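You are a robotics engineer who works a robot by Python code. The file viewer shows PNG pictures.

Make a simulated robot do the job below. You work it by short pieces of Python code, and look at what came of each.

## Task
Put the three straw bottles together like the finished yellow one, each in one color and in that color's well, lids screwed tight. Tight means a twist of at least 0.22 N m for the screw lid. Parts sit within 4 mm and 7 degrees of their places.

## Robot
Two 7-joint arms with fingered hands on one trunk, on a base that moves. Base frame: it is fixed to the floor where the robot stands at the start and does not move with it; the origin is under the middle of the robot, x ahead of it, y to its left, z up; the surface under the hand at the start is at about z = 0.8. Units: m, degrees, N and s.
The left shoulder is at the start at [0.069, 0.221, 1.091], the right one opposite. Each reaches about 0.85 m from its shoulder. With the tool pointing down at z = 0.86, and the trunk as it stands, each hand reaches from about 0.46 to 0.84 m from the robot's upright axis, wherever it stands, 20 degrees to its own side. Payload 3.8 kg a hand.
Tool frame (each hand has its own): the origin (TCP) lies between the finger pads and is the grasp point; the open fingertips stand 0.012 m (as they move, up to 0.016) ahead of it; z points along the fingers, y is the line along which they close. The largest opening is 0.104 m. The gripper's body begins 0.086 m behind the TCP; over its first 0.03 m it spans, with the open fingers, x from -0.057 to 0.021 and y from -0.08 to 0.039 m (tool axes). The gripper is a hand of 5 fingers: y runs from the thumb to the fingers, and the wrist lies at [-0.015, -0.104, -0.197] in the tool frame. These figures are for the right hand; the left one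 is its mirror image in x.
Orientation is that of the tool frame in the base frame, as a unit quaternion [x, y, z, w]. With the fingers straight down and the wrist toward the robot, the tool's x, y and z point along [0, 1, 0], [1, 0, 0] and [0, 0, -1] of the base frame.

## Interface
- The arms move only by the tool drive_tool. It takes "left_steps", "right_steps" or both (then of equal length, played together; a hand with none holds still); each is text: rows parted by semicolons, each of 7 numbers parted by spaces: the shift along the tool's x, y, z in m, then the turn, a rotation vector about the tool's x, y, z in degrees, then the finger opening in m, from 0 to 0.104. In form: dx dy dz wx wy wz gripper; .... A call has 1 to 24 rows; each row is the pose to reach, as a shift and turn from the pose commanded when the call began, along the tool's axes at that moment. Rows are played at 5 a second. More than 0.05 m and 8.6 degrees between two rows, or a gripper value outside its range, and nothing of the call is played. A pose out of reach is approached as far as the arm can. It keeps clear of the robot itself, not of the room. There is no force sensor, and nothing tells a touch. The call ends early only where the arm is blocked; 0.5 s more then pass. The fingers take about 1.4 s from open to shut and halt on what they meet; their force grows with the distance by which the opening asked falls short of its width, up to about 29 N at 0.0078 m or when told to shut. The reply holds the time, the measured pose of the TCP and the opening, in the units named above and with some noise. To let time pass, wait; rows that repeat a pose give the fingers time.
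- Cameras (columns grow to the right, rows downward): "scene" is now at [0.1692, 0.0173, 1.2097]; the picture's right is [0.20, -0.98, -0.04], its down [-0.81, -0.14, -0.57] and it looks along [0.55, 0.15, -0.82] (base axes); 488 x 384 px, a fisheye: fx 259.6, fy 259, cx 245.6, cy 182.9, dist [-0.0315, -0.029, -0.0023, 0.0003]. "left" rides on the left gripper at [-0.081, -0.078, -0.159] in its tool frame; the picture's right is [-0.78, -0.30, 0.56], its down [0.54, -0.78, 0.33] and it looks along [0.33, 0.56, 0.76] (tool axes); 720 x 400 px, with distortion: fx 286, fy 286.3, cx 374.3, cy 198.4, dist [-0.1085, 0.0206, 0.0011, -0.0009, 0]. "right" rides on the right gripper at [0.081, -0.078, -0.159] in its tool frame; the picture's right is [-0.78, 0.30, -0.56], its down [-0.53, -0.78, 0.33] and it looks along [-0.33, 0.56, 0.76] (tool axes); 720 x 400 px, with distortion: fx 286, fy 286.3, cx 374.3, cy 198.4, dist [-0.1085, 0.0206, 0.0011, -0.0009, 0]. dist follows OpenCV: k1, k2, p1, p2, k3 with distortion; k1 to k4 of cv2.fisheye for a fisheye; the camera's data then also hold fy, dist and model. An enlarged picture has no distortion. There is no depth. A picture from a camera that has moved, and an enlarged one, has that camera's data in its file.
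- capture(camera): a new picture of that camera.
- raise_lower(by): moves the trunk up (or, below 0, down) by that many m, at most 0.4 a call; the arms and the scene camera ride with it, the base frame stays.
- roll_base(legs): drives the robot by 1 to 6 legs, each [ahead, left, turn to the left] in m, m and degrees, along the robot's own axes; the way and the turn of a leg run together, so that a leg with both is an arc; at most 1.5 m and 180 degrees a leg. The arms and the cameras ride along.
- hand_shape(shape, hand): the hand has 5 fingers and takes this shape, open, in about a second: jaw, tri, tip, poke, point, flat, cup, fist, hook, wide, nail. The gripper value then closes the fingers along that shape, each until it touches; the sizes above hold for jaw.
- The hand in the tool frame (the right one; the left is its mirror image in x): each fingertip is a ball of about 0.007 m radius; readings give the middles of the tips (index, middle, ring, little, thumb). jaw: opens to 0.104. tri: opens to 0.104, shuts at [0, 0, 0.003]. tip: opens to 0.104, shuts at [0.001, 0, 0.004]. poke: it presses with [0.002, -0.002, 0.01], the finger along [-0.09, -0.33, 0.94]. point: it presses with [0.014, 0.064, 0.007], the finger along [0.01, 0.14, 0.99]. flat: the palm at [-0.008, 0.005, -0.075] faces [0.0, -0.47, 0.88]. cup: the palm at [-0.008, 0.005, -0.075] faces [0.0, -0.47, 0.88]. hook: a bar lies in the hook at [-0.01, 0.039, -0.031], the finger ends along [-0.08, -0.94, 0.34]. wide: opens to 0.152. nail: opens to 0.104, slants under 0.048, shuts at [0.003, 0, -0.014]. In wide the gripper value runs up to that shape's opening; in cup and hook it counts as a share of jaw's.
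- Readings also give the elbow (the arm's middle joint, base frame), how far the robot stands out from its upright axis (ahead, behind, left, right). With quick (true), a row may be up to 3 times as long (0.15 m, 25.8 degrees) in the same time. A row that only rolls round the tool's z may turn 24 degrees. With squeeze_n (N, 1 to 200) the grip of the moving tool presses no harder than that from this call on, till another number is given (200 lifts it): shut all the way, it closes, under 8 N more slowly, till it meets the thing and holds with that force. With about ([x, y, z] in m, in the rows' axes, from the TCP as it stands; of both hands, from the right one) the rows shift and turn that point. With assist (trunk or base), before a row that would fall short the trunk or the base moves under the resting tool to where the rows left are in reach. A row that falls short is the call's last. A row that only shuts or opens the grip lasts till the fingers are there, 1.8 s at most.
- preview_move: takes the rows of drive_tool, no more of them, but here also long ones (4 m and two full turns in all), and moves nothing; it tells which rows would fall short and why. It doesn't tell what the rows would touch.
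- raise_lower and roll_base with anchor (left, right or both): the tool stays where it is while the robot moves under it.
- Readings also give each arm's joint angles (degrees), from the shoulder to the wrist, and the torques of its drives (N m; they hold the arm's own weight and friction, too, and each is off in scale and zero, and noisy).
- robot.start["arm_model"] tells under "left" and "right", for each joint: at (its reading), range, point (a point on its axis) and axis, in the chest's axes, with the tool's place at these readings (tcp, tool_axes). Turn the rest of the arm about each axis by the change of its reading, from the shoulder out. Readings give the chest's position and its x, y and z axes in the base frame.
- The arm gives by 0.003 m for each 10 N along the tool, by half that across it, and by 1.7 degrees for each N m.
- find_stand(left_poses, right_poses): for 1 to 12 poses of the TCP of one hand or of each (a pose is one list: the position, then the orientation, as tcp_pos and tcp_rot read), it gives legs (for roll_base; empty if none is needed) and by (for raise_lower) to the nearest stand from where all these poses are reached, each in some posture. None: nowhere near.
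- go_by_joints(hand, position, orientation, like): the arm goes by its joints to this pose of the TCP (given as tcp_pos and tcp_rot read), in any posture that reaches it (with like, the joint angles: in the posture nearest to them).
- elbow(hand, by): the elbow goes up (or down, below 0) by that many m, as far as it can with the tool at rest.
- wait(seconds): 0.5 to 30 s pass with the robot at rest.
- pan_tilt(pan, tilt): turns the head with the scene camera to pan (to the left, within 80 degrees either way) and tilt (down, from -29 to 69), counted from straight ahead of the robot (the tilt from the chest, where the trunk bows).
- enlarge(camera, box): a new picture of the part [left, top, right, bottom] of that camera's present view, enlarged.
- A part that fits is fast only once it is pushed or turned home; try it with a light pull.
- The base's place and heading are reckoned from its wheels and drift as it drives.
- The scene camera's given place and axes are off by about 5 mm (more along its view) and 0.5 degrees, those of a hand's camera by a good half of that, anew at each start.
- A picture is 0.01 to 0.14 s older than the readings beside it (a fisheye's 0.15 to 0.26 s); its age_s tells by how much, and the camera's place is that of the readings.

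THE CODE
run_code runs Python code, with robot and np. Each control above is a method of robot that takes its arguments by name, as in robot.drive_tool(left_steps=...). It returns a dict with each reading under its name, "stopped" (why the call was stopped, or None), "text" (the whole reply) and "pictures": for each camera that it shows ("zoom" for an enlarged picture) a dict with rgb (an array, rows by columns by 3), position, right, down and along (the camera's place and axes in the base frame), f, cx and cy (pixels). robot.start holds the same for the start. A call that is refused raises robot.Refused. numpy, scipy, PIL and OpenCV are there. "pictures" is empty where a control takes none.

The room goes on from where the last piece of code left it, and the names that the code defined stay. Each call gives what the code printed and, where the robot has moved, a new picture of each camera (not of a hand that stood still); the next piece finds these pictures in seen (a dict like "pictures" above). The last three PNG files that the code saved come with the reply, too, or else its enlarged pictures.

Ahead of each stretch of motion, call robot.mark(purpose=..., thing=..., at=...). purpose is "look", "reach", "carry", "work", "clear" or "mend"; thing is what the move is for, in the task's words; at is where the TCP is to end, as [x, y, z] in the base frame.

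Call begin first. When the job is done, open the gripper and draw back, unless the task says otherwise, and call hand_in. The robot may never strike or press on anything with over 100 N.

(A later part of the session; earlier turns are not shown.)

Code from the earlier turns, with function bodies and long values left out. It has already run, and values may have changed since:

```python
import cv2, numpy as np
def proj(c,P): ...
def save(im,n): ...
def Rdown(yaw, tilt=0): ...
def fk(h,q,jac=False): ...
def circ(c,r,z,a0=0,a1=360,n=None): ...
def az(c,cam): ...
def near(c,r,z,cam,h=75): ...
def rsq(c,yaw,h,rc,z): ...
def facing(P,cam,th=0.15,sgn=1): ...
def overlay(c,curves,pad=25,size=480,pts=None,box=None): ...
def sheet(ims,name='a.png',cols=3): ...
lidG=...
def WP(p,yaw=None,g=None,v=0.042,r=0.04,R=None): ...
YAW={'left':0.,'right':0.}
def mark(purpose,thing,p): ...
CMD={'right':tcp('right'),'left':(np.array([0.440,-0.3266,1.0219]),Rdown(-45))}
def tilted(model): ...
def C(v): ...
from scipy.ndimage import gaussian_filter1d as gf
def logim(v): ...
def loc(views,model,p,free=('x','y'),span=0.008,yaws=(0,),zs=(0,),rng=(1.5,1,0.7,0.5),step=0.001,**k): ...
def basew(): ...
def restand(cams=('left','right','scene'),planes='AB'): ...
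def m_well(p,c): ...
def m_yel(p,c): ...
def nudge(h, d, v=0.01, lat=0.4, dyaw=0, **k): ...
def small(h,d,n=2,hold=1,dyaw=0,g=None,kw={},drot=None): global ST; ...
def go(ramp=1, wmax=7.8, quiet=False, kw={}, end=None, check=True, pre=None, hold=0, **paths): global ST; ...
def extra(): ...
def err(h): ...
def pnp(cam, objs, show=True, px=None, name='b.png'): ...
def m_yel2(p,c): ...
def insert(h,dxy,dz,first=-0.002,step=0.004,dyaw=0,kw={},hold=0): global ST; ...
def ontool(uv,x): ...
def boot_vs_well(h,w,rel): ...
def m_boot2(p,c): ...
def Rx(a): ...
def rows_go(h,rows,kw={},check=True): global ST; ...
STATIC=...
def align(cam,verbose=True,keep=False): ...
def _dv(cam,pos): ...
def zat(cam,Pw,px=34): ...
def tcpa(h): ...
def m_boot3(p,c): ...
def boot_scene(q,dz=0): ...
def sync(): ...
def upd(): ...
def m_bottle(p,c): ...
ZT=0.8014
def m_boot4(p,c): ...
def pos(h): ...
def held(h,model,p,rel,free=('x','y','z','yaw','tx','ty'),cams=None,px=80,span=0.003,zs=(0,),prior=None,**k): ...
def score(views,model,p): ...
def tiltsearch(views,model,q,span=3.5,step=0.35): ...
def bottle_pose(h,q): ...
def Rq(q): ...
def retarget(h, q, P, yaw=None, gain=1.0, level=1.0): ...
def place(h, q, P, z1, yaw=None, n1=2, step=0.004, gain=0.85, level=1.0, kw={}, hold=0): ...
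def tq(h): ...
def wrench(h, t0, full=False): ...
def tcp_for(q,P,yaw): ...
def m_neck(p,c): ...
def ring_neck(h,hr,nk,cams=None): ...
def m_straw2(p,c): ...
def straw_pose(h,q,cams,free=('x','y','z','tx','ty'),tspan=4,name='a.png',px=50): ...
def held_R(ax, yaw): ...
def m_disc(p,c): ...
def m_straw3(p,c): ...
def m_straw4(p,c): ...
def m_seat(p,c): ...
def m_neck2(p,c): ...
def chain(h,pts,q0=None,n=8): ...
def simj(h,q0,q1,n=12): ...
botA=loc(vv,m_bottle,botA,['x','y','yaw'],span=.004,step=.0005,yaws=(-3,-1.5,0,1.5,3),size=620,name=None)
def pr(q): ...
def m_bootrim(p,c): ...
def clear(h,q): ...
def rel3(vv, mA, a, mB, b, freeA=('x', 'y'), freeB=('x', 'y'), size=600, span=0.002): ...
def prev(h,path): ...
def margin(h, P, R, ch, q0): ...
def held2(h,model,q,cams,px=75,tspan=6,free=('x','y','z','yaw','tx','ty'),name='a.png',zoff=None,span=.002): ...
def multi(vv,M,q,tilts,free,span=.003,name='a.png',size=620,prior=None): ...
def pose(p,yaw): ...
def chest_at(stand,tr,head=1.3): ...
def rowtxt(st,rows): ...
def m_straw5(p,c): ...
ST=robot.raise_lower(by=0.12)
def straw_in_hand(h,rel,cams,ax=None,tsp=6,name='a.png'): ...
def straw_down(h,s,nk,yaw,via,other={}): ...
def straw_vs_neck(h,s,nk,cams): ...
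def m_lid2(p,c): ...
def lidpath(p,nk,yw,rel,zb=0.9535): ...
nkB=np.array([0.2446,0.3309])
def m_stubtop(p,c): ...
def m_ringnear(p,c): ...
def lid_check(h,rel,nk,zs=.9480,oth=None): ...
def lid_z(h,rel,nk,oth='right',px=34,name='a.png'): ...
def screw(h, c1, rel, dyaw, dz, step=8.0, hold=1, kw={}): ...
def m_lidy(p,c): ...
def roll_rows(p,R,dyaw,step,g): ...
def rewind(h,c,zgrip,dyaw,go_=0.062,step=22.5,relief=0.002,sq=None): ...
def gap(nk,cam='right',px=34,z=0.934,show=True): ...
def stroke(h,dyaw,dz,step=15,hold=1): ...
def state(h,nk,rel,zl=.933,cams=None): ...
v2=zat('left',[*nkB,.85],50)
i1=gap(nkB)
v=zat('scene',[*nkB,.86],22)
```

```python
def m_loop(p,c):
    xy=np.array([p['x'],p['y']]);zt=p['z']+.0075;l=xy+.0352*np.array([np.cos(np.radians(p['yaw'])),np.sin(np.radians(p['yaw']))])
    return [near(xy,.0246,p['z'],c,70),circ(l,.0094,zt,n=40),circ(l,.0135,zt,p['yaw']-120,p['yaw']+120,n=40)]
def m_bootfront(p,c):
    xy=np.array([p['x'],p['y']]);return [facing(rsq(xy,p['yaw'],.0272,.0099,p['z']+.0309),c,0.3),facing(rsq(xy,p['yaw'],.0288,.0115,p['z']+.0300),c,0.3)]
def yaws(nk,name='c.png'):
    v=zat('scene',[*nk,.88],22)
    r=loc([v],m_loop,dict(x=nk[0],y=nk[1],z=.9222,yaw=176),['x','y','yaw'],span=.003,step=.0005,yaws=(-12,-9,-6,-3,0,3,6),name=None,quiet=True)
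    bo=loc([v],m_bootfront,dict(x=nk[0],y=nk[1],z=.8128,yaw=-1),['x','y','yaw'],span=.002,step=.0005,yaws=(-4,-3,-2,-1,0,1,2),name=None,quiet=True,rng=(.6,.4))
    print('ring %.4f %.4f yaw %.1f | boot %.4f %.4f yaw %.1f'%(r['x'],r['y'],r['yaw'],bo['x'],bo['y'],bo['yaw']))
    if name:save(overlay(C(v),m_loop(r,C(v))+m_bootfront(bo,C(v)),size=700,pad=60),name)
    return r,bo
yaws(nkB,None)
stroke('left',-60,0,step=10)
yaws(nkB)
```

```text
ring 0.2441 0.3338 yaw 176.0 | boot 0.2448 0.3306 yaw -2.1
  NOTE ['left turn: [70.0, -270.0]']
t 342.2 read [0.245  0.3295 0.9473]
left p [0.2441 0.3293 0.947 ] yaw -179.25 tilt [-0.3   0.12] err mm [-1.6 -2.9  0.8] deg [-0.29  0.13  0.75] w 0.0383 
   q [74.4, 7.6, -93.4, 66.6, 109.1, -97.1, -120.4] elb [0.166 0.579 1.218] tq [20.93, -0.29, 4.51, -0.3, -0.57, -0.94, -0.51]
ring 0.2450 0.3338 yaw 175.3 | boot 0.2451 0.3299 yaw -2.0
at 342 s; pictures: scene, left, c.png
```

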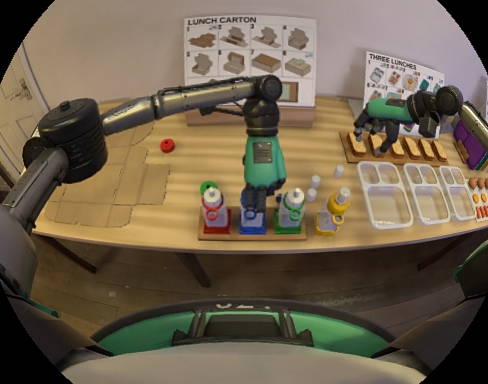

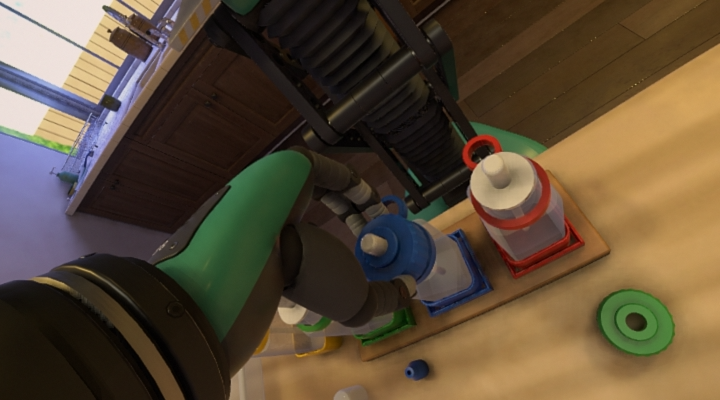

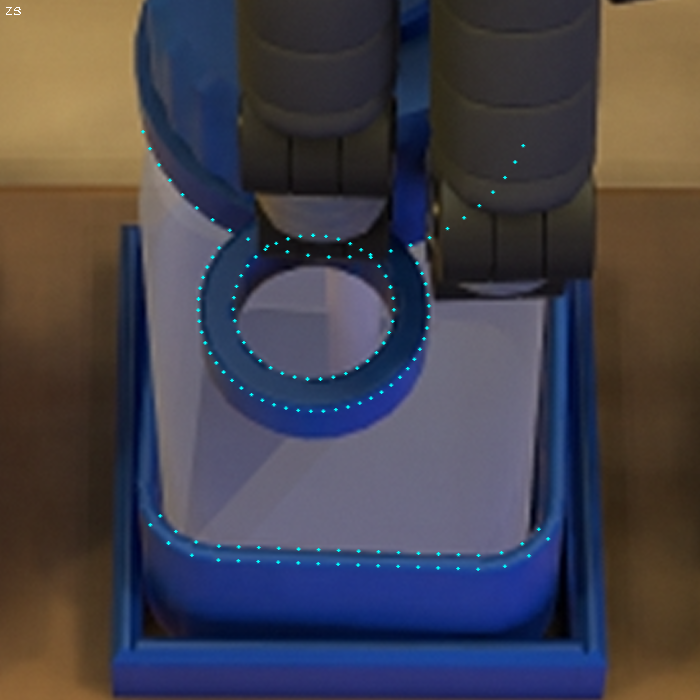

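```python
t1=tq('left')
small('left',(-0.0005,0.0003,0.001),n=2,hold=1,dyaw=7);YAW['left']+=7
t0=tq('left');print('twist',t1-t0)
yaws(nkB)
a,b=state('left',nkB,np.array([-.0016,-.0012,.0159]),cams=('left','right'))
```

```text
NOTE ['left turn: [70.0, -260.0]']
t 343.2 read [0.2452 0.3319 0.9486]
left p [0.2456 0.3301 0.9476] yaw -172.33 tilt [0.04 0.27] err mm [ 0.4 -2.4  0.4] deg [0.04 0.27 0.67] w 0.0372 
   q [73.6, 9.9, -92.1, 68.4, 109.8, -94.5, -114.6] elb [0.166 0.589 1.214] tq [20.14, -1.43, 5.95, 0.82, -0.16, -0.46, -0.63]
twist [ 0.79  1.14 -1.44 -1.12 -0.41 -0.48  0.12]
ring 0.2448 0.3337 yaw 175.2 | boot 0.2451 0.3300 yaw -2.2
{'x': 0.2455, 'y': 0.3339, 'z': 0.9334, 'tx': -0.7643, 'ty': 0.2342}
stub top 0.2456 0.3334 0.9703  over lid bottom 37.0 mm
{'x': 0.2446, 'y': 0.3314, 'yaw': -8.4314, 'tx': -0.9041, 'ty': 0.556} n 135 med mm 0.08
at 343 s; pictures: scene, left, c.png, a.png
```

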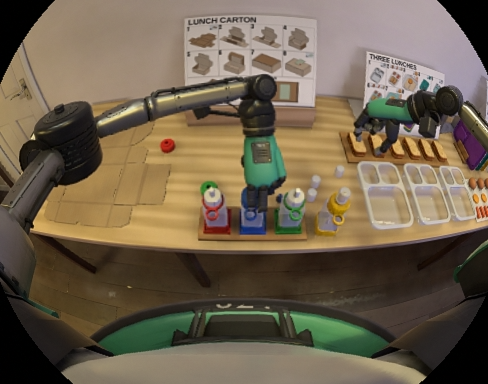

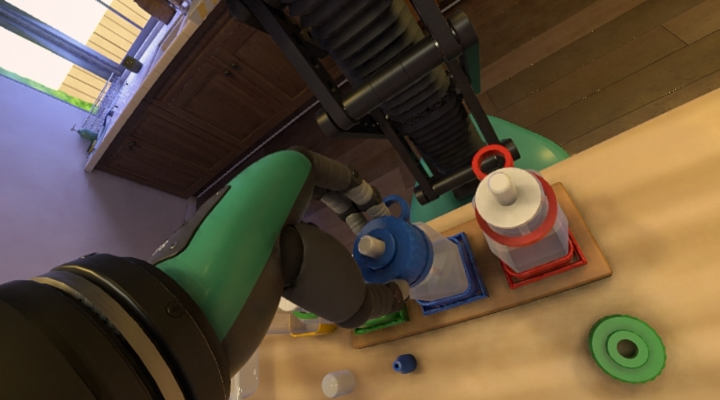

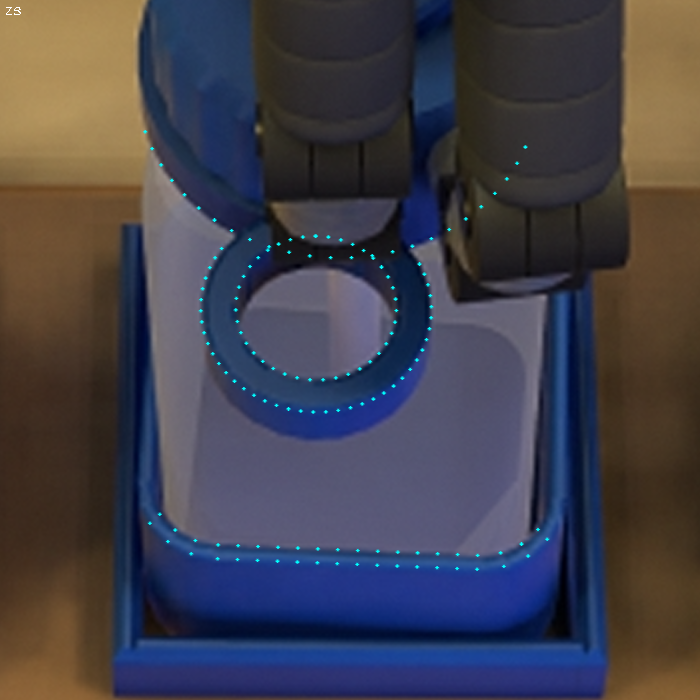

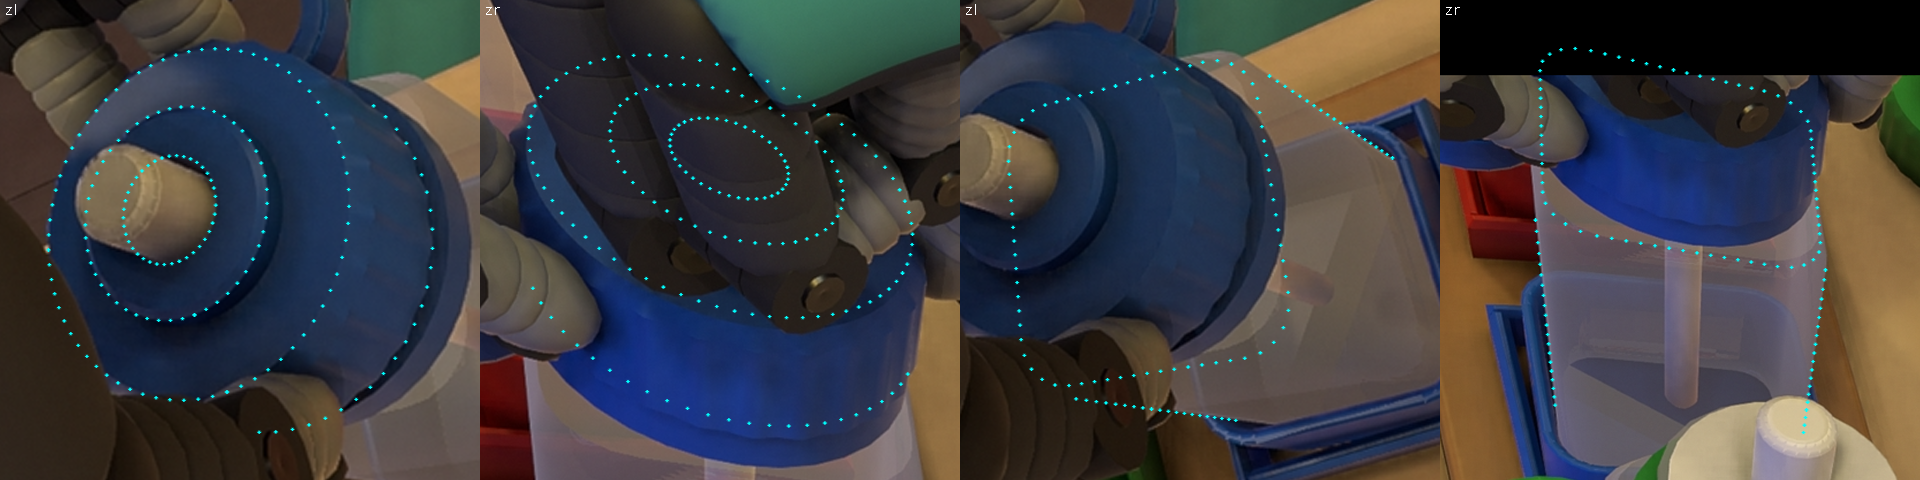

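```python
U=[([36.4,68.9,-38.8,111,82.8,-58.3,-15.4],[-0.02,0.72,-0.02]),([36.5,68.9,-38.8,111.1,82.8,-58.5,-15.3],[0.08,0.84,-0.01]),([64.1,44.9,-43.6,105.7,60.4,-86.4,24.3],[-0.23,0.81,-0.05]),([60.5,40.8,-31.9,111.8,55.6,-94.6,23.2],[-0.33,0.88,-0.11]),([60.4,40.9,-31.9,111.8,55.6,-94.6,23.2],[-0.19,0.74,-0.09]),([76.3,6.2,-47.5,53,36,-71.4,19.9],[-0.28,0.84,-0.09]),([73.3,6,-48.2,52.2,34.7,-68,20.2],[-0.23,0.83,-0.11]),([86.9,3.5,-45.5,47.7,39.4,-78.3,17.5],[-0.28,0.66,-0.04]),([71,38.3,-32.1,110.8,58.9,-103.2,28.1],[-0.17,0.67,-0.12]),([34.6,30.9,-57.6,120.9,32.8,-74,22.7],[-0.19,0.72,-0.05]),([26.3,46.9,-45.6,93.4,61.5,-46.4,-18.2],[0.04,0.75,-0.01]),([25.1,43.9,-46.9,87.1,62.1,-42.2,-22.7],[0.03,0.78,0.02]),([17.5,-2.1,-52.6,109.3,-27.8,-113.8,70.5],[-0.54,0.37,-0.11]),([17.1,-1.6,-52.3,109.3,-27.7,-113.1,70.6],[-0.56,0.31,-0.03]),([46.9,14.2,-78.8,108.4,11.9,-113.7,103.9],[-0.68,-0.15,-0.05]),([49.5,14.6,-80.9,108.4,14.8,-113.2,106.3],[-0.54,-0.12,-0.02])]
def axes_t(h,q):
    p,R,J,pts=fk(h,np.array(q,float),True);return (R.T@J[3:,4:]).T,R.T@(p-pts[5])
def fitg(U,h='left'):
    A=[];y=[]
    for q,t in U:
        a,r=axes_t(h,q)
        for i in range(3):A.append(np.r_[a[i,:2],np.eye(3)[i]]);y.append(t[i])
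    x=np.linalg.lstsq(np.vstack([A,np.c_[np.zeros((3,2)),np.eye(3)*.3]]),np.r_[y,0,0,0],rcond=None)[0];print('g',np.round(x,3),'rms',np.round((np.array(A)@x-y).reshape(-1,3).std(0),3));return x
GM=fitg(U)
def twist(q=None,t=None,h='left'):
    q=ST[h+'_joint angles'] if q is None else q;t=tq(h)[4:] if t is None else np.array(t)
    a,r=axes_t(h,q);M=np.linalg.solve(a,t-a[:,:2]@GM[:2]-GM[2:]);tw=M@r/r[2]
    print('M wrist (tool)',np.round(M,2),'twist %.2f'%tw,'side force %.1f N'%(M[1]/r[2]),'cond %.1f'%np.linalg.cond(a));return tw
print(axes_t('left',ST['left_joint angles']))
for q_,t_ in [([28.6,28.6,-50.4,113.9,44.8,-69.5,-6.7],[-0.13,0.15,-0.26]),([76.8,-2.4,-99.6,69,89.4,-112.3,-163.9],[-0.05,-0.2,-0.19]),([69.3,33.6,-89.8,97.8,98.6,-54,-51.3],[0.14,0.24,-0.25]),([77.8,-3,-101.1,68.7,90,-112,-165.8],[-0.24,-0.61,-0.15]),([70.2,29.1,-89.8,90.8,106.3,-62.7,-68.7],[0.05,-0.15,-0.2]),([74.4,7.6,-93.4,66.6,109.1,-97.1,-120.4],[-0.57,-0.94,-0.51]),([73.6,9.9,-92.1,68.4,109.8,-94.5,-114.6],[-0.16,-0.46,-0.63])]:twist(q_,t_)
print(ST['left_fingertips'])
```

```text
g [-0.66   0.055  0.004  0.15  -0.022] rms [0.079 0.068 0.042]
(array([[-0.9064,  0.3787, -0.1872],
       [ 0.4164,  0.7261, -0.5472],
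       [ 0.0001, -0.6018, -0.7986]]), array([-0.015 ,  0.1044,  0.1973]))
M wrist (tool) [0.67 0.13 0.16] twist 0.18 side force 0.7 N cond 1.4
M wrist (tool) [ 0.36 -0.13  0.27] twist 0.17 side force -0.7 N cond 1.5
M wrist (tool) [ 0.34 -0.03  0.26] twist 0.22 side force -0.1 N cond 2.0
M wrist (tool) [ 0.   -0.37  0.4 ] twist 0.20 side force -1.9 N cond 1.5
M wrist (tool) [ 0.64 -0.21  0.34] twist 0.18 side force -1.1 N cond 1.6
M wrist (tool) [ 0.66 -0.77  1.15] twist 0.69 side force -3.9 N cond 1.1
M wrist (tool) [ 0.6  -0.2   0.87] twist 0.72 side force -1.0 N cond 1.1
[[-0.0092, 0.0266, 0.0035], [0.0105, 0.0238, 0.0044], [0.0247, -0.0049, -0.0651], [0.0361, -0.0062, -0.0704], [-0.0002, -0.0285, 0.0027]]
at 343 s; pictures: none, as the robot has not moved
```

```python
def ribs(cam,q,px=60,show=None,N=None):
    v=zat(cam,[q['x'],q['y'],q['z']+.012],px);c=C(v);xy=np.array([q['x'],q['y']]);a0=az(xy,c);A=np.arange(a0-50,a0+50,.25)
    g=np.log(v['rgb'].astype(np.float32).sum(2)+20);pr_=0
    rows=[]
    for dz in np.arange(.003,.016,.001):
        P=np.c_[xy[0]+.0245*np.cos(np.radians(A)),xy[1]+.0245*np.sin(np.radians(A)),np.full(len(A),q['z']+dz)];u=proj(c,P).astype(np.float32)
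        rows.append(cv2.remap(g,u[None,:,0],u[None,:,1],cv2.INTER_LINEAR)[0])
    pr_=np.median(rows,0);pr_=pr_-gf(pr_,30)
    return A,pr_,np.array(rows)
A0,p0_,r0=ribs('left',a)
F=[(n,abs((p0_*np.hanning(len(A0))*np.exp(-1j*n*np.radians(A0))).sum())) for n in range(16,64)];print(sorted(F,key=lambda t:-t[1])[:5])
I=r0-gf(r0,30,axis=1);I=np.clip(128+I*900,0,255).astype(np.uint8);save(cv2.resize(I,(1600,260),interpolation=cv2.INTER_NEAREST),'a.png');print(A0[0],A0[-1])
```

```text
[(26, np.float64(2.570712375654343)), (25, np.float64(2.5329582382961395)), (27, np.float64(2.3335461621044886)), (24, np.float64(2.219638600278586)), (28, np.float64(1.917706124200714))]
2.7841261873606484 102.53412618736064
at 343 s; pictures: a.png
```

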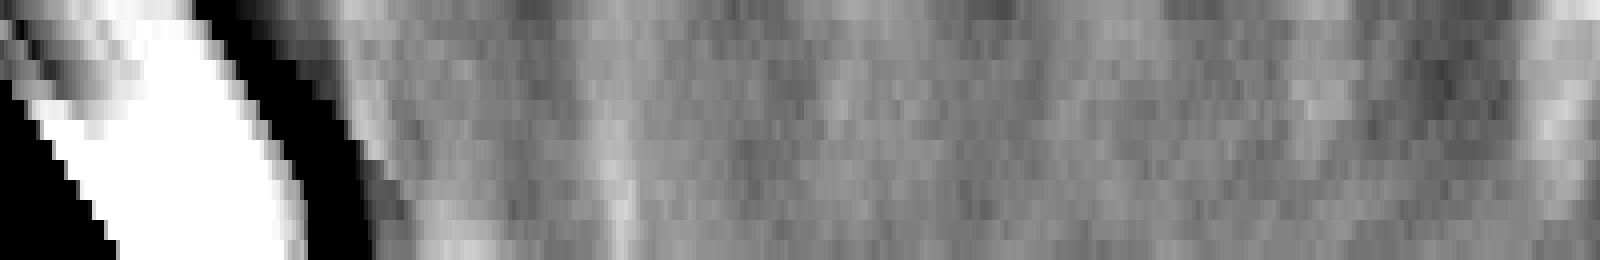

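```python
def phase(cam,q,px,lo=-30,hi=45):
    A,p_,r=ribs(cam,q,px);a0=A[0]+50;m=(A>a0+lo)&(A<a0+hi);w=np.hanning(m.sum());z=(p_[m]*w*np.exp(-1j*24*np.radians(A[m]))).sum()
    I=r-gf(r,30,axis=1);return round(float(-np.degrees(np.angle(z))/24%15),1),round(float(abs(z)),2),cv2.resize(np.clip(128+I*900,0,255).astype(np.uint8),(1200,130),interpolation=cv2.INTER_NEAREST)
ph0=[phase('left',a,60,-25,45),phase('right',a,30,-25,35)];print([p_[:2] for p_ in ph0])
small('left',(0,0,0),n=2,hold=1,dyaw=6);YAW['left']+=6;twist()
yaws(nkB,None)
a,b=state('left',nkB,np.array([-.003,-.0012,.0159]),cams=('left','right'))
ph1=[phase('left',a,60,-25,45),phase('right',a,30,-25,35)];print([p_[:2] for p_ in ph1])
save(np.vstack([ph0[0][2],ph1[0][2],ph0[1][2],ph1[1][2]]),'b.png');print(ST['left_fingertips'])
```

```text
[(12.2, 0.92), (9.1, 2.28)]
  NOTE ['left turn: [80.0, -250.0]']
t 344.1 read [0.246  0.33   0.9477]
left p [0.2446 0.3297 0.9467] yaw -166.69 tilt [-0.02  0.17] err mm [-0.6 -2.8 -0.5] deg [-0.02  0.17  0.31] w 0.0369 
   q [73.6, 11.7, -92.3, 70.1, 111.0, -91.1, -110.2] elb [0.165 0.602 1.213] tq [20.3, -1.01, 6.35, 0.86, -0.01, -0.1, -0.47]
M wrist (tool) [0.6  0.02 0.5 ] twist 0.47 side force 0.1 N cond 1.0
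ring 0.2445 0.3323 yaw 175.2 | boot 0.2448 0.3294 yaw -2.3
{'x': 0.2449, 'y': 0.3318, 'z': 0.9325, 'tx': -0.1941, 'ty': 0.1817}
stub top 0.2459 0.3323 0.9715  over lid bottom 38.9 mm
{'x': 0.2448, 'y': 0.3317, 'yaw': -9.3481, 'tx': -0.4789, 'ty': 0.564} n 140 med mm 0.12
[(12.6, 0.7), (10.5, 0.67)]
[[-0.0088, 0.0244, 0.0036], [0.0086, 0.0261, 0.0038], [0.0247, -0.0049, -0.0651], [0.0361, -0.0062, -0.0704], [0.0031, -0.0293, 0.0025]]
at 344 s; pictures: scene, left, a.png, b.png
```

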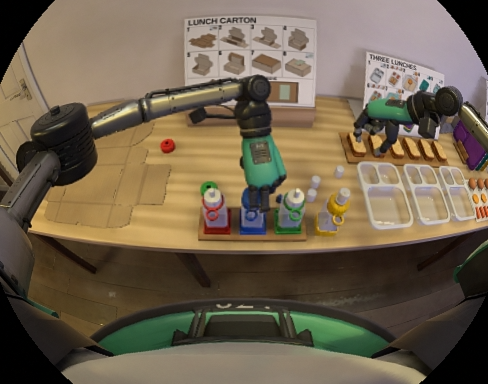

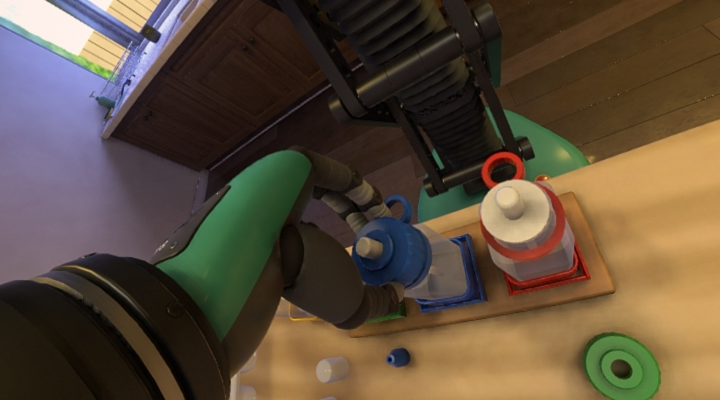

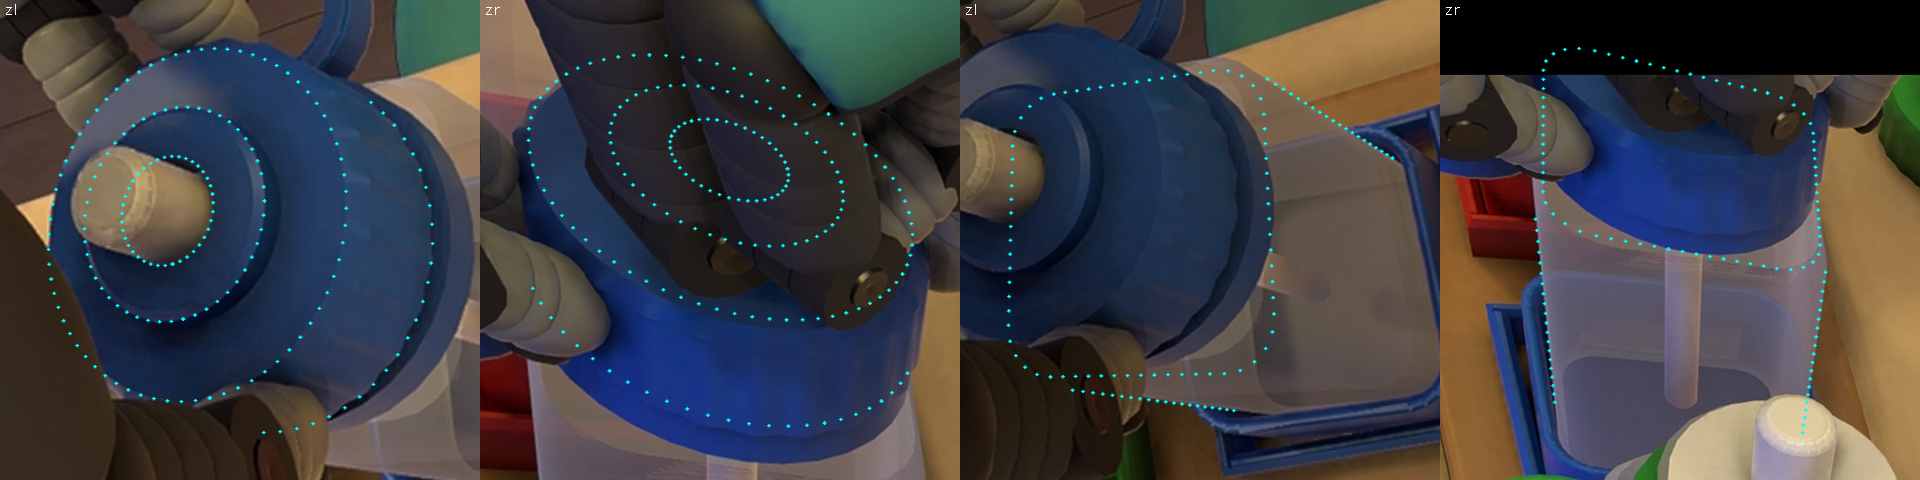

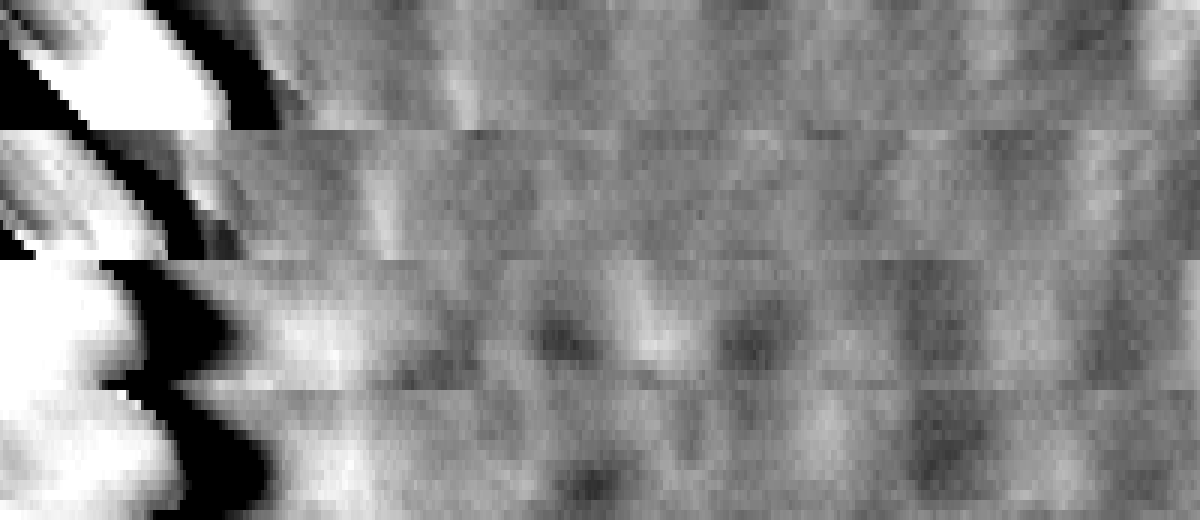

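```python
def m_body(p,c):
    m=m_bottle(p,c);xy=np.array([p['x'],p['y']])
    return [facing(rsq(xy,p['yaw'],p['hs'],p['rc']-.001,p['z']+p['Hs']),c,0.2)]+m[4:6]
def botyaw(nk,cams,y0=-5,name='a.png'):
    for c in cams:align(c,False)
    vb=[zat(c,[*nk,.87],px) for c,px in cams.items()]
    b=loc(vb,tilted(m_body),dict(botA,x=nk[0],y=nk[1],z=.8165,yaw=y0,z0=.032,tx=0,ty=0),['x','y','yaw','tx','ty'],span=.002,step=.0005,yaws=(-6,-4,-2,0,2,4,6),name=name,size=600,prior=dict(tx=1,ty=1));return b
small('left',(0,0,0),n=2,hold=1,dyaw=14);YAW['left']+=14;twist()
yaws(nkB)
b=botyaw(nkB,dict(left=70,scene=24,right=40))
print(phase('left',a,60,-25,45)[:2],ST['left_fingertips'])
```

```text
NOTE ['left turn: [90.0, -240.0]']
t 345.3 read [0.246  0.3303 0.9473]
left p [0.2454 0.3307 0.9469] yaw -153.21 tilt [-0.08  0.08] err mm [ 0.2 -1.8 -0.3] deg [-0.08  0.08 -0.21] w 0.0366 
   q [71.9, 16.8, -90.2, 75.5, 110.9, -84.2, -99.0] elb [0.161 0.63  1.212] tq [19.23, -0.39, 6.45, 1.03, 0.2, -0.15, -0.07]
M wrist (tool) [ 0.41 -0.24  0.2 ] twist 0.04 side force -1.2 N cond 1.1
ring 0.2450 0.3329 yaw 182.0 | boot 0.2456 0.3292 yaw 0.3
{'x': 0.2452, 'y': 0.3307, 'yaw': 1.2198, 'tx': -0.3307, 'ty': 0.1121} n 127 med mm 0.08
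(3.7, 0.39) [[-0.0098, 0.024, 0.0037], [0.0079, 0.0265, 0.0032], [0.0247, -0.0049, -0.0651], [0.0361, -0.0062, -0.0704], [0.0034, -0.0281, 0.0032]]
at 345 s; pictures: scene, left, c.png, a.png
```

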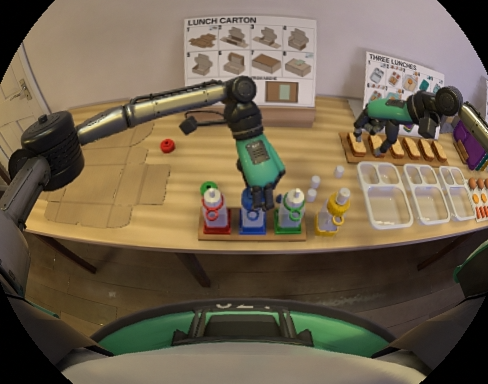

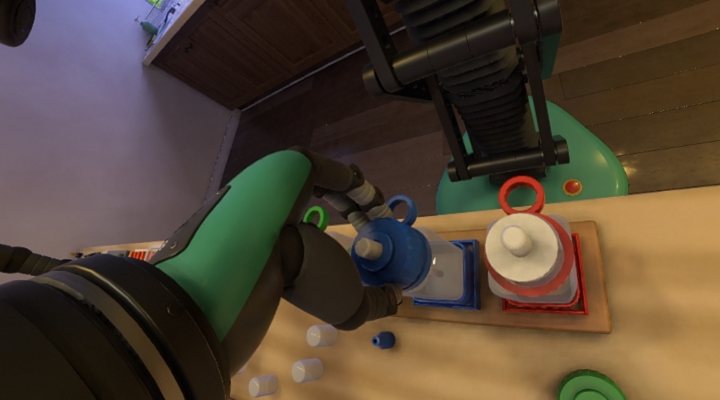

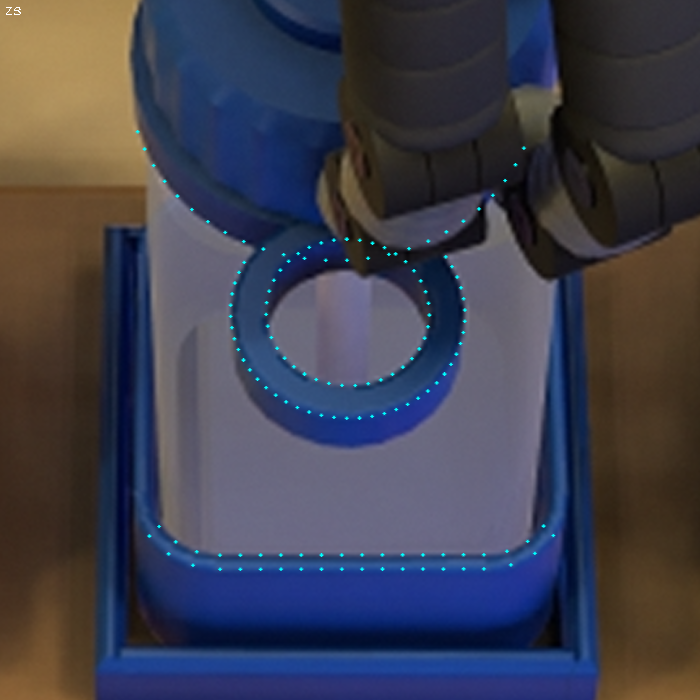

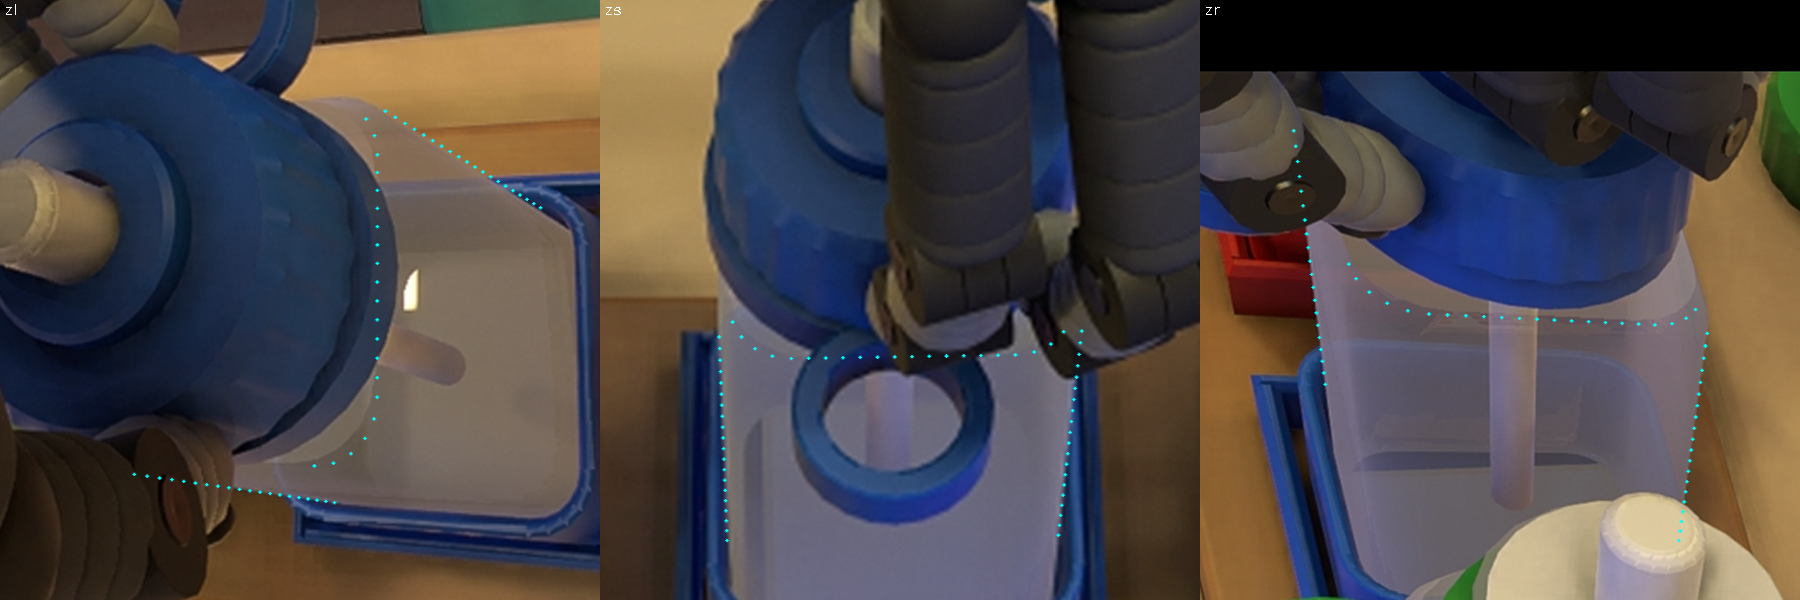

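```python
p,R=CMD['left'];lg=np.array([lidG['x'],lidG['y']])
mark('reach','green lid',[*lg,ZT+.016])
rows_go('left',[(p+[0,0,.002],R,0)],check=False) if False else None
go(left=[WP(p+[0,0,.07],-150,v=.022,r=.02),WP([0.33,0.43,1.01],-100,r=.05),WP([*lg,0.93],-80,r=.04),WP([*lg,0.855],-80,v=.03)],pre={'left':0.064},hold=1)
align('left');align('scene');align('right')
v=zat('left',[*lg,.815],55)
l_=loc([v],m_lid2,dict(x=lg[0],y=lg[1],z=.8012,H=.025),['x','y'],span=.003,step=.0005,size=600,name='b.png')
P,R=tcpa('left');print(P,(np.array([l_['x'],l_['y'],l_['z']])-P)@R, np.array([l_['x'],l_['y']])-P[:2]);print(ST['left_fingertips'])
vv=[zat(c,[*nkB,.945],px) for c,px in(('right',34),('scene',22))]
LB=loc(vv,tilted(m_lid2),dict(x=.245,y=.3315,z=.9315,H=.025,tx=0,ty=0),['x','y','z','tx','ty'],span=.002,step=.0005,zs=(-.001,0,.001),size=600,pad=60)
r_,bo=yaws(nkB,None);b=botyaw(nkB,dict(scene=24,right=40),0,None)
```

```text
NOTE ['left turn: [70.0, -20.0]']
t 349.9 17 rows
left p [0.3456 0.4481 0.852 ] yaw -80.31 tilt [ 0.2  -0.12] err mm [ 1.3 -2.5 -3. ] deg [ 0.2  -0.12 -0.31] w 0.0648 
   q [62.2, 39.0, -90.1, 77.4, 104.6, -42.3, -58.7] elb [0.101 0.732 1.187] tq [20.38, 2.16, 6.73, 1.97, 0.25, 0.45, -0.03]
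align left mm [-0.37 -0.4  -1.71] deg [ 0.05   0.099 -0.246] nA 31 {'spG': 0.7, 'spR': 2.7, 'spB': 0.1, 'lidG': 0.2, 'cap0': 0.2, 'cap1': 0.1, 'cap2': 0.2}
align scene mm [-0.46 -0.84  0.3 ] deg [-0.058 -0.056 -0.102] nA 81 {'spG': 0.3, 'spR': 0.3, 'spB': 0.2, 'lidG': 0.3, 'yel2': 0.4, 'cap0': 0.6, 'cap1': 0.2, 'cap2': 0.0}
align right mm [-0.36 -0.95 -0.21] deg [-0.016 -0.284  0.1  ] nA 67 {'spG': 0.4, 'spR': 0.3, 'spB': 0.2, 'lidG': 0.5, 'lidR': 0.5, 'cap0': 0.3, 'cap1': 0.2, 'cap2': 0.0}
{'x': 0.3442, 'y': 0.4507} n 184 med mm 0.05
[0.3445 0.4485 0.8534] [ 0.0002 -0.0021  0.0522] [-0.0003  0.0022]
[[-0.0089, 0.0392, 0.0035], [0.0082, 0.0389, 0.0031], [0.0249, -0.0069, -0.0557], [0.0363, -0.0088, -0.062], [0.001, -0.0394, 0.0022]]
{'x': 0.2451, 'y': 0.3307, 'z': 0.9308, 'tx': 0.4915, 'ty': -0.1951} n 323 med mm 0.11
ring 0.2450 0.3327 yaw 182.0 | boot 0.2459 0.3301 yaw 0.4
{'x': 0.2447, 'y': 0.3305, 'yaw': 1.283, 'tx': -0.0239, 'ty': 0.1596} n 97 med mm 0.06
at 350 s; pictures: scene, left, b.png, a.png
```

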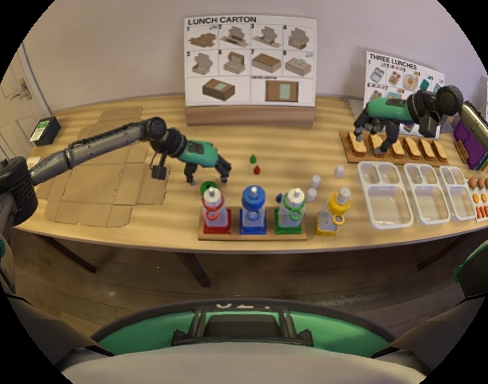

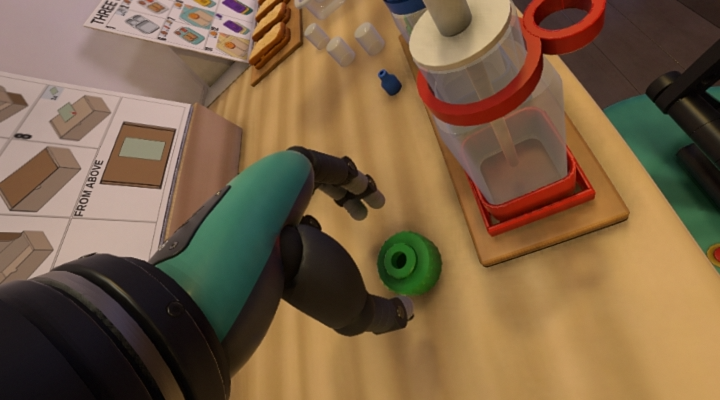

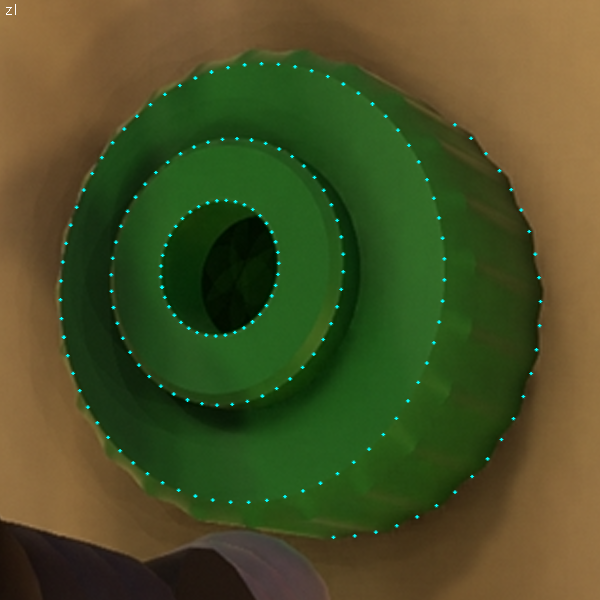

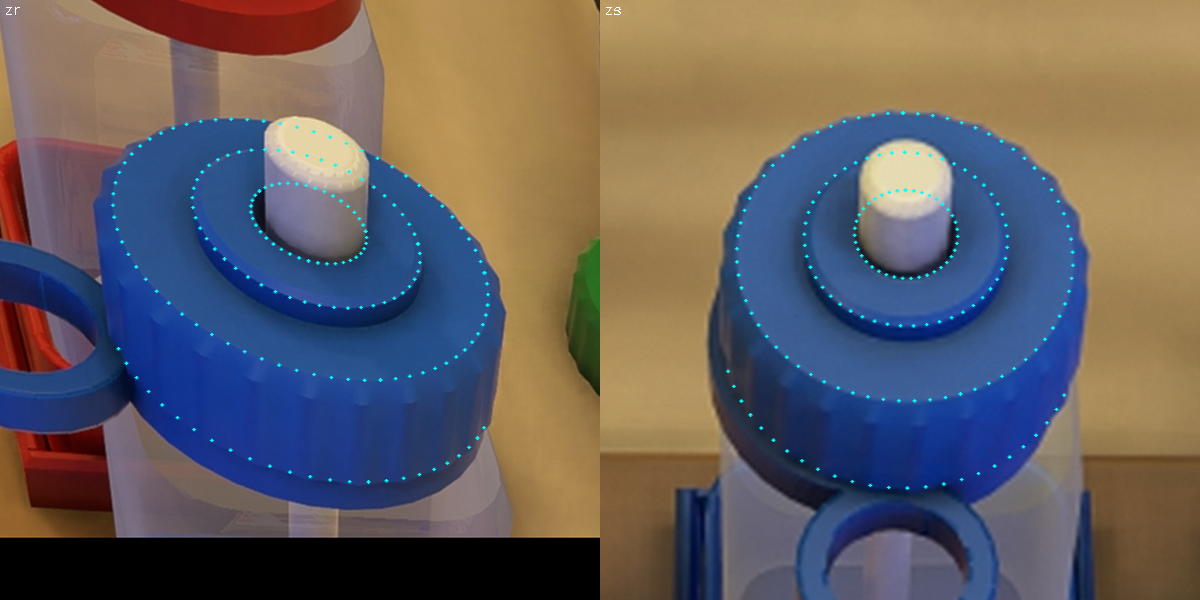

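```python
p,R=CMD['left'];d=np.array([-0.0002,0.0012,0])
rows_go('left',[(p+d+[0,0,z],R,0.064) for z in(-.010,-.022,-.032,-.0365,-.0365)]+[(p+d+[0,0,-.0365],R,0)],kw=dict(squeeze_n=14));STATIC.pop('lidG')
align('left')
hl=held2('left',m_lid2,dict(x=l_['x'],y=l_['y'],z=.8012,H=.025,tx=0,ty=0),('left','scene'),px=70,tspan=2)
nkG=np.array([0.2436,0.2400]);p=CMD['left'][0]
for yw in (35,25,15,5):
  for ye in (-245,-235):
    rows=[(np.array([0.34,0.42,1.0]),Rdown(-40),0),(np.array([*nkG,1.01]),Rdown(yw),0),(np.array([*nkG,.95]),Rdown(yw),0)]+[(np.array([*nkG,.947]),Rdown(y_),0) for y_ in np.linspace(yw,ye,20)]
    print(yw,ye,robot.preview_move(left_steps=rowtxt(CMD['left'],rows))['text'].split('\n')[0][:140])
q_=chain('left',[(0.34,0.42,1.0,-40),(0.2436,0.24,1.01,20),(0.2436,0.24,0.95,20)]+[(0.2436,0.24,0.947,y_) for y_ in (-20,-60,-100,-140,-180,-220,-240)])
```

```text
NOTE ['left turn: [60.0, -20.0]']
t 352.5 read [0.3439 0.4488 0.8179]
left p [0.3426 0.4495 0.8185] yaw -80.38 tilt [ 0.23 -0.22] err mm [-1.5 -2.3  0. ] deg [ 0.23 -0.22 -0.38] w 0.0415 
   q [58.2, 36.3, -89.0, 72.1, 105.3, -40.9, -63.4] elb [0.097 0.72  1.167] tq [19.41, 1.39, 6.26, 1.66, 0.27, 0.28, -0.15]
align left mm [-0.77 -0.01 -1.52] deg [-0.005  0.123 -0.267] nA 25 {'spG': 2.4, 'spR': 1.0, 'spB': 0.4, 'cap0': 0.2, 'cap1': 0.2, 'cap2': 0.1}
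{'x': 0.3439, 'y': 0.4526, 'z': 0.8016, 'tx': -0.7175, 'ty': 0.7023} n 312 med mm 0.10
rel [ 0.0022 -0.002   0.0182] axis in tool [ 0.0145 -0.0133 -0.9998] dyaw 80.21
35 -245 left hand would fall short: row 21, 22, 23 (row 21: joint 2 at its end (1 is at the shoulder); short by 0.001 m and 4.0 degrees; the last po
35 -235 left hand would fall short: row 22, 23 (row 22: joint 2, 6 at its end (1 is at the shoulder); short by 0.002 m and 7.0 degrees; the last pos
25 -245 left hand would fall short: row 21, 22, 23 (row 21: joint 2 at its end (1 is at the shoulder); short by 0.001 m and 5.0 degrees; the last po
25 -235 left hand would fall short: row 22, 23 (row 22: joint 2 at its end (1 is at the shoulder); short by 0.001 m and 10.0 degrees; the last pose 
15 -245 left hand would fall short: row 21, 22, 23 (row 21: joint 2 at its end (1 is at the shoulder); short by 0.002 m and 6.0 degrees; the last po
15 -235 left hand would fall short: row 22, 23 (row 22: joint 2 at its end (1 is at the shoulder); short by 0.001 m and 10.0 degrees; the last pose 
5 -245 left hand would fall short: row 21, 22, 23 (row 21: the arm would meet the robot's body; short by 0.001 m and 7.0 degrees; the last pose is 
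5 -235 left hand would fall short: row 22, 23 (row 22: joint 2 at its end (1 is at the shoulder); short by 0.001 m and 10.0 degrees; the last pose 
(0.34, 0.42, 1.0, -40) True [ 80.  49. -95. 111.  60. -47.  31.]
(0.2436, 0.24, 1.01, 20) True [  71.    1.  -91.  101.   36. -109.  112.]
(0.2436, 0.24, 0.95, 20) True [  67.    1.  -96.   96.   32. -103.  114.]
(0.2436, 0.24, 0.947, -20) True [  74.   14. -102.  108.   31.  -74.   85.]
(0.2436, 0.24, 0.947, -60) True [  83.   20. -108.  106.   51.  -41.   43.]
(0.2436, 0.24, 0.947, -100) True [  84.   17. -108.   91.  106.  -38.  -39.]
(0.2436, 0.24, 0.947, -140) True [ 78.   5. -99.  68. 120. -70. -87.]
(0.2436, 0.24, 0.947, -180) True [  78.  -13. -102.   44.  118.  -95. -124.]
(0.2436, 0.24, 0.947, -220) False [  73.  -20.  -94.   42.   91. -112. -155.]
(0.2436, 0.24, 0.947, -240) False [  75.  -20. -100.   49.   88. -112. -169.]
at 353 s; pictures: scene, left, a.png
```

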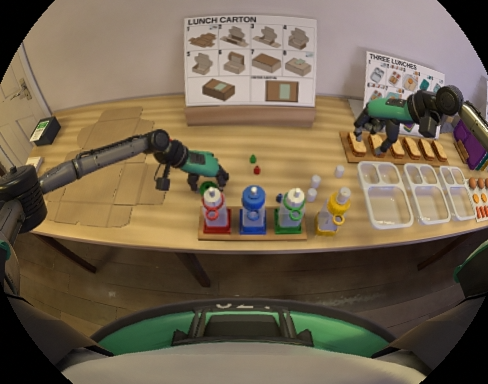

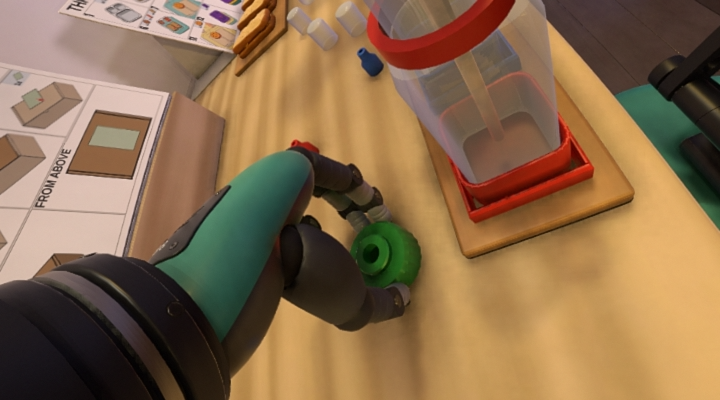

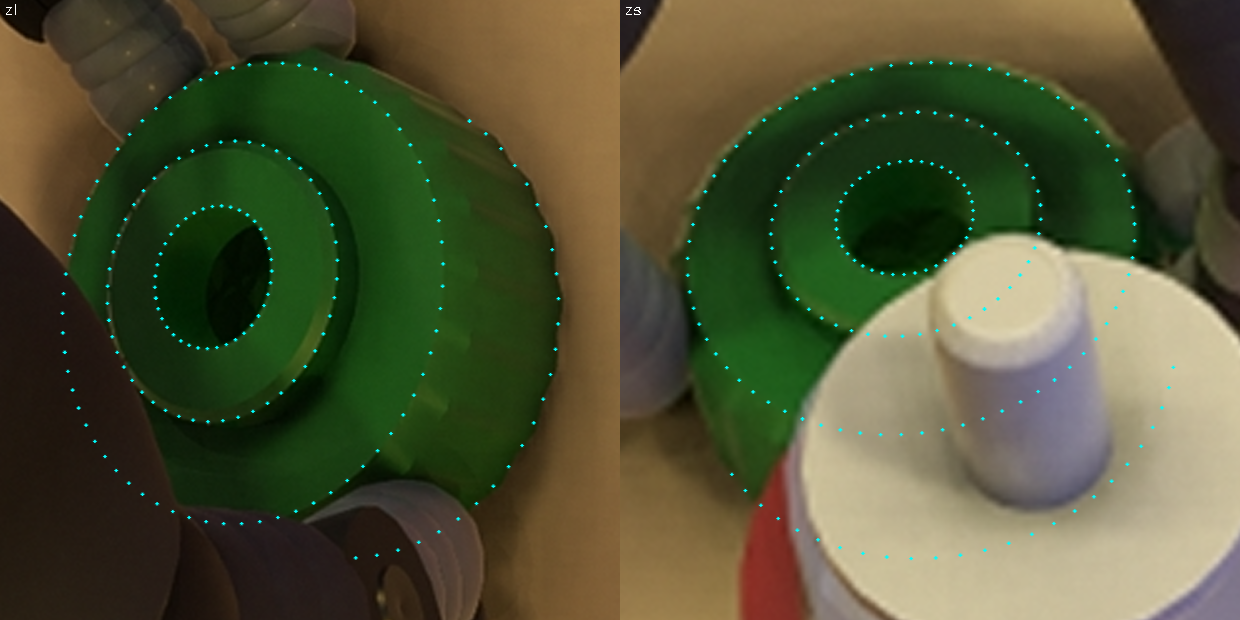

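```python
relL=np.array([0.0008,-0.002,0.018])
path,tp=lidpath(p,nkG,34,relL,zb=0.956)
mark('carry','green lid onto the green bottle',tp-[0,0,.02])
go(left=path,right=[WP([0.33,0.03,1.05],45),WP([0.33,0.029,1.05],45,v=.0005)],hold=1)
align('right')
al,st=lid_check('left',relL,(0.2439,0.2398),oth='right')
```

```text
NOTE ['left turn: [270.0, -60.0]', 'right turn: [180.0, -150.0]']
t 356.9 21 rows
left p [0.2444 0.2386 0.9728] yaw 33.90 tilt [-0.15  0.16] err mm [-1.3 -1.8 -1.2] deg [-0.15  0.16 -0.1 ] w 0.0367 
   q [69.5, -3.8, -94.2, 91.1, 38.7, -110.6, 124.5] elb [0.154 0.521 1.194] tq [17.14, -3.79, 6.67, 2.27, -0.56, -0.45, -0.15]
right p [0.33   0.0276 1.0477] yaw 44.92 tilt [0.12 0.32] err mm [ 0.  -1.4 -2.3] deg [ 0.12  0.32 -0.08] w 0.0348 
   q [34.5, 78.9, -36.9, 105.5, 96.8, -56.1, -27.7] elb [-0.047 -0.154  1.254] tq [11.66, 9.67, 6.3, -0.31, 0.44, 0.53, 0.15]
align right mm [ 0.89 -1.62 -1.29] deg [ 0.058 -0.112 -0.025] nA 60 {'spG': 0.4, 'spR': 0.3, 'spB': 0.3, 'cap0': 0.6, 'cap1': 0.2, 'cap2': 0.1}
{'x': 0.2407, 'y': 0.241, 'z': 0.9568, 'tx': -0.3933, 'ty': -0.1694}
rel [ 0.0023 -0.0018  0.0181]
{'x': 0.2431, 'y': 0.2397} n 41 med mm 0.13
at 357 s; pictures: scene, right, left, a.png
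```

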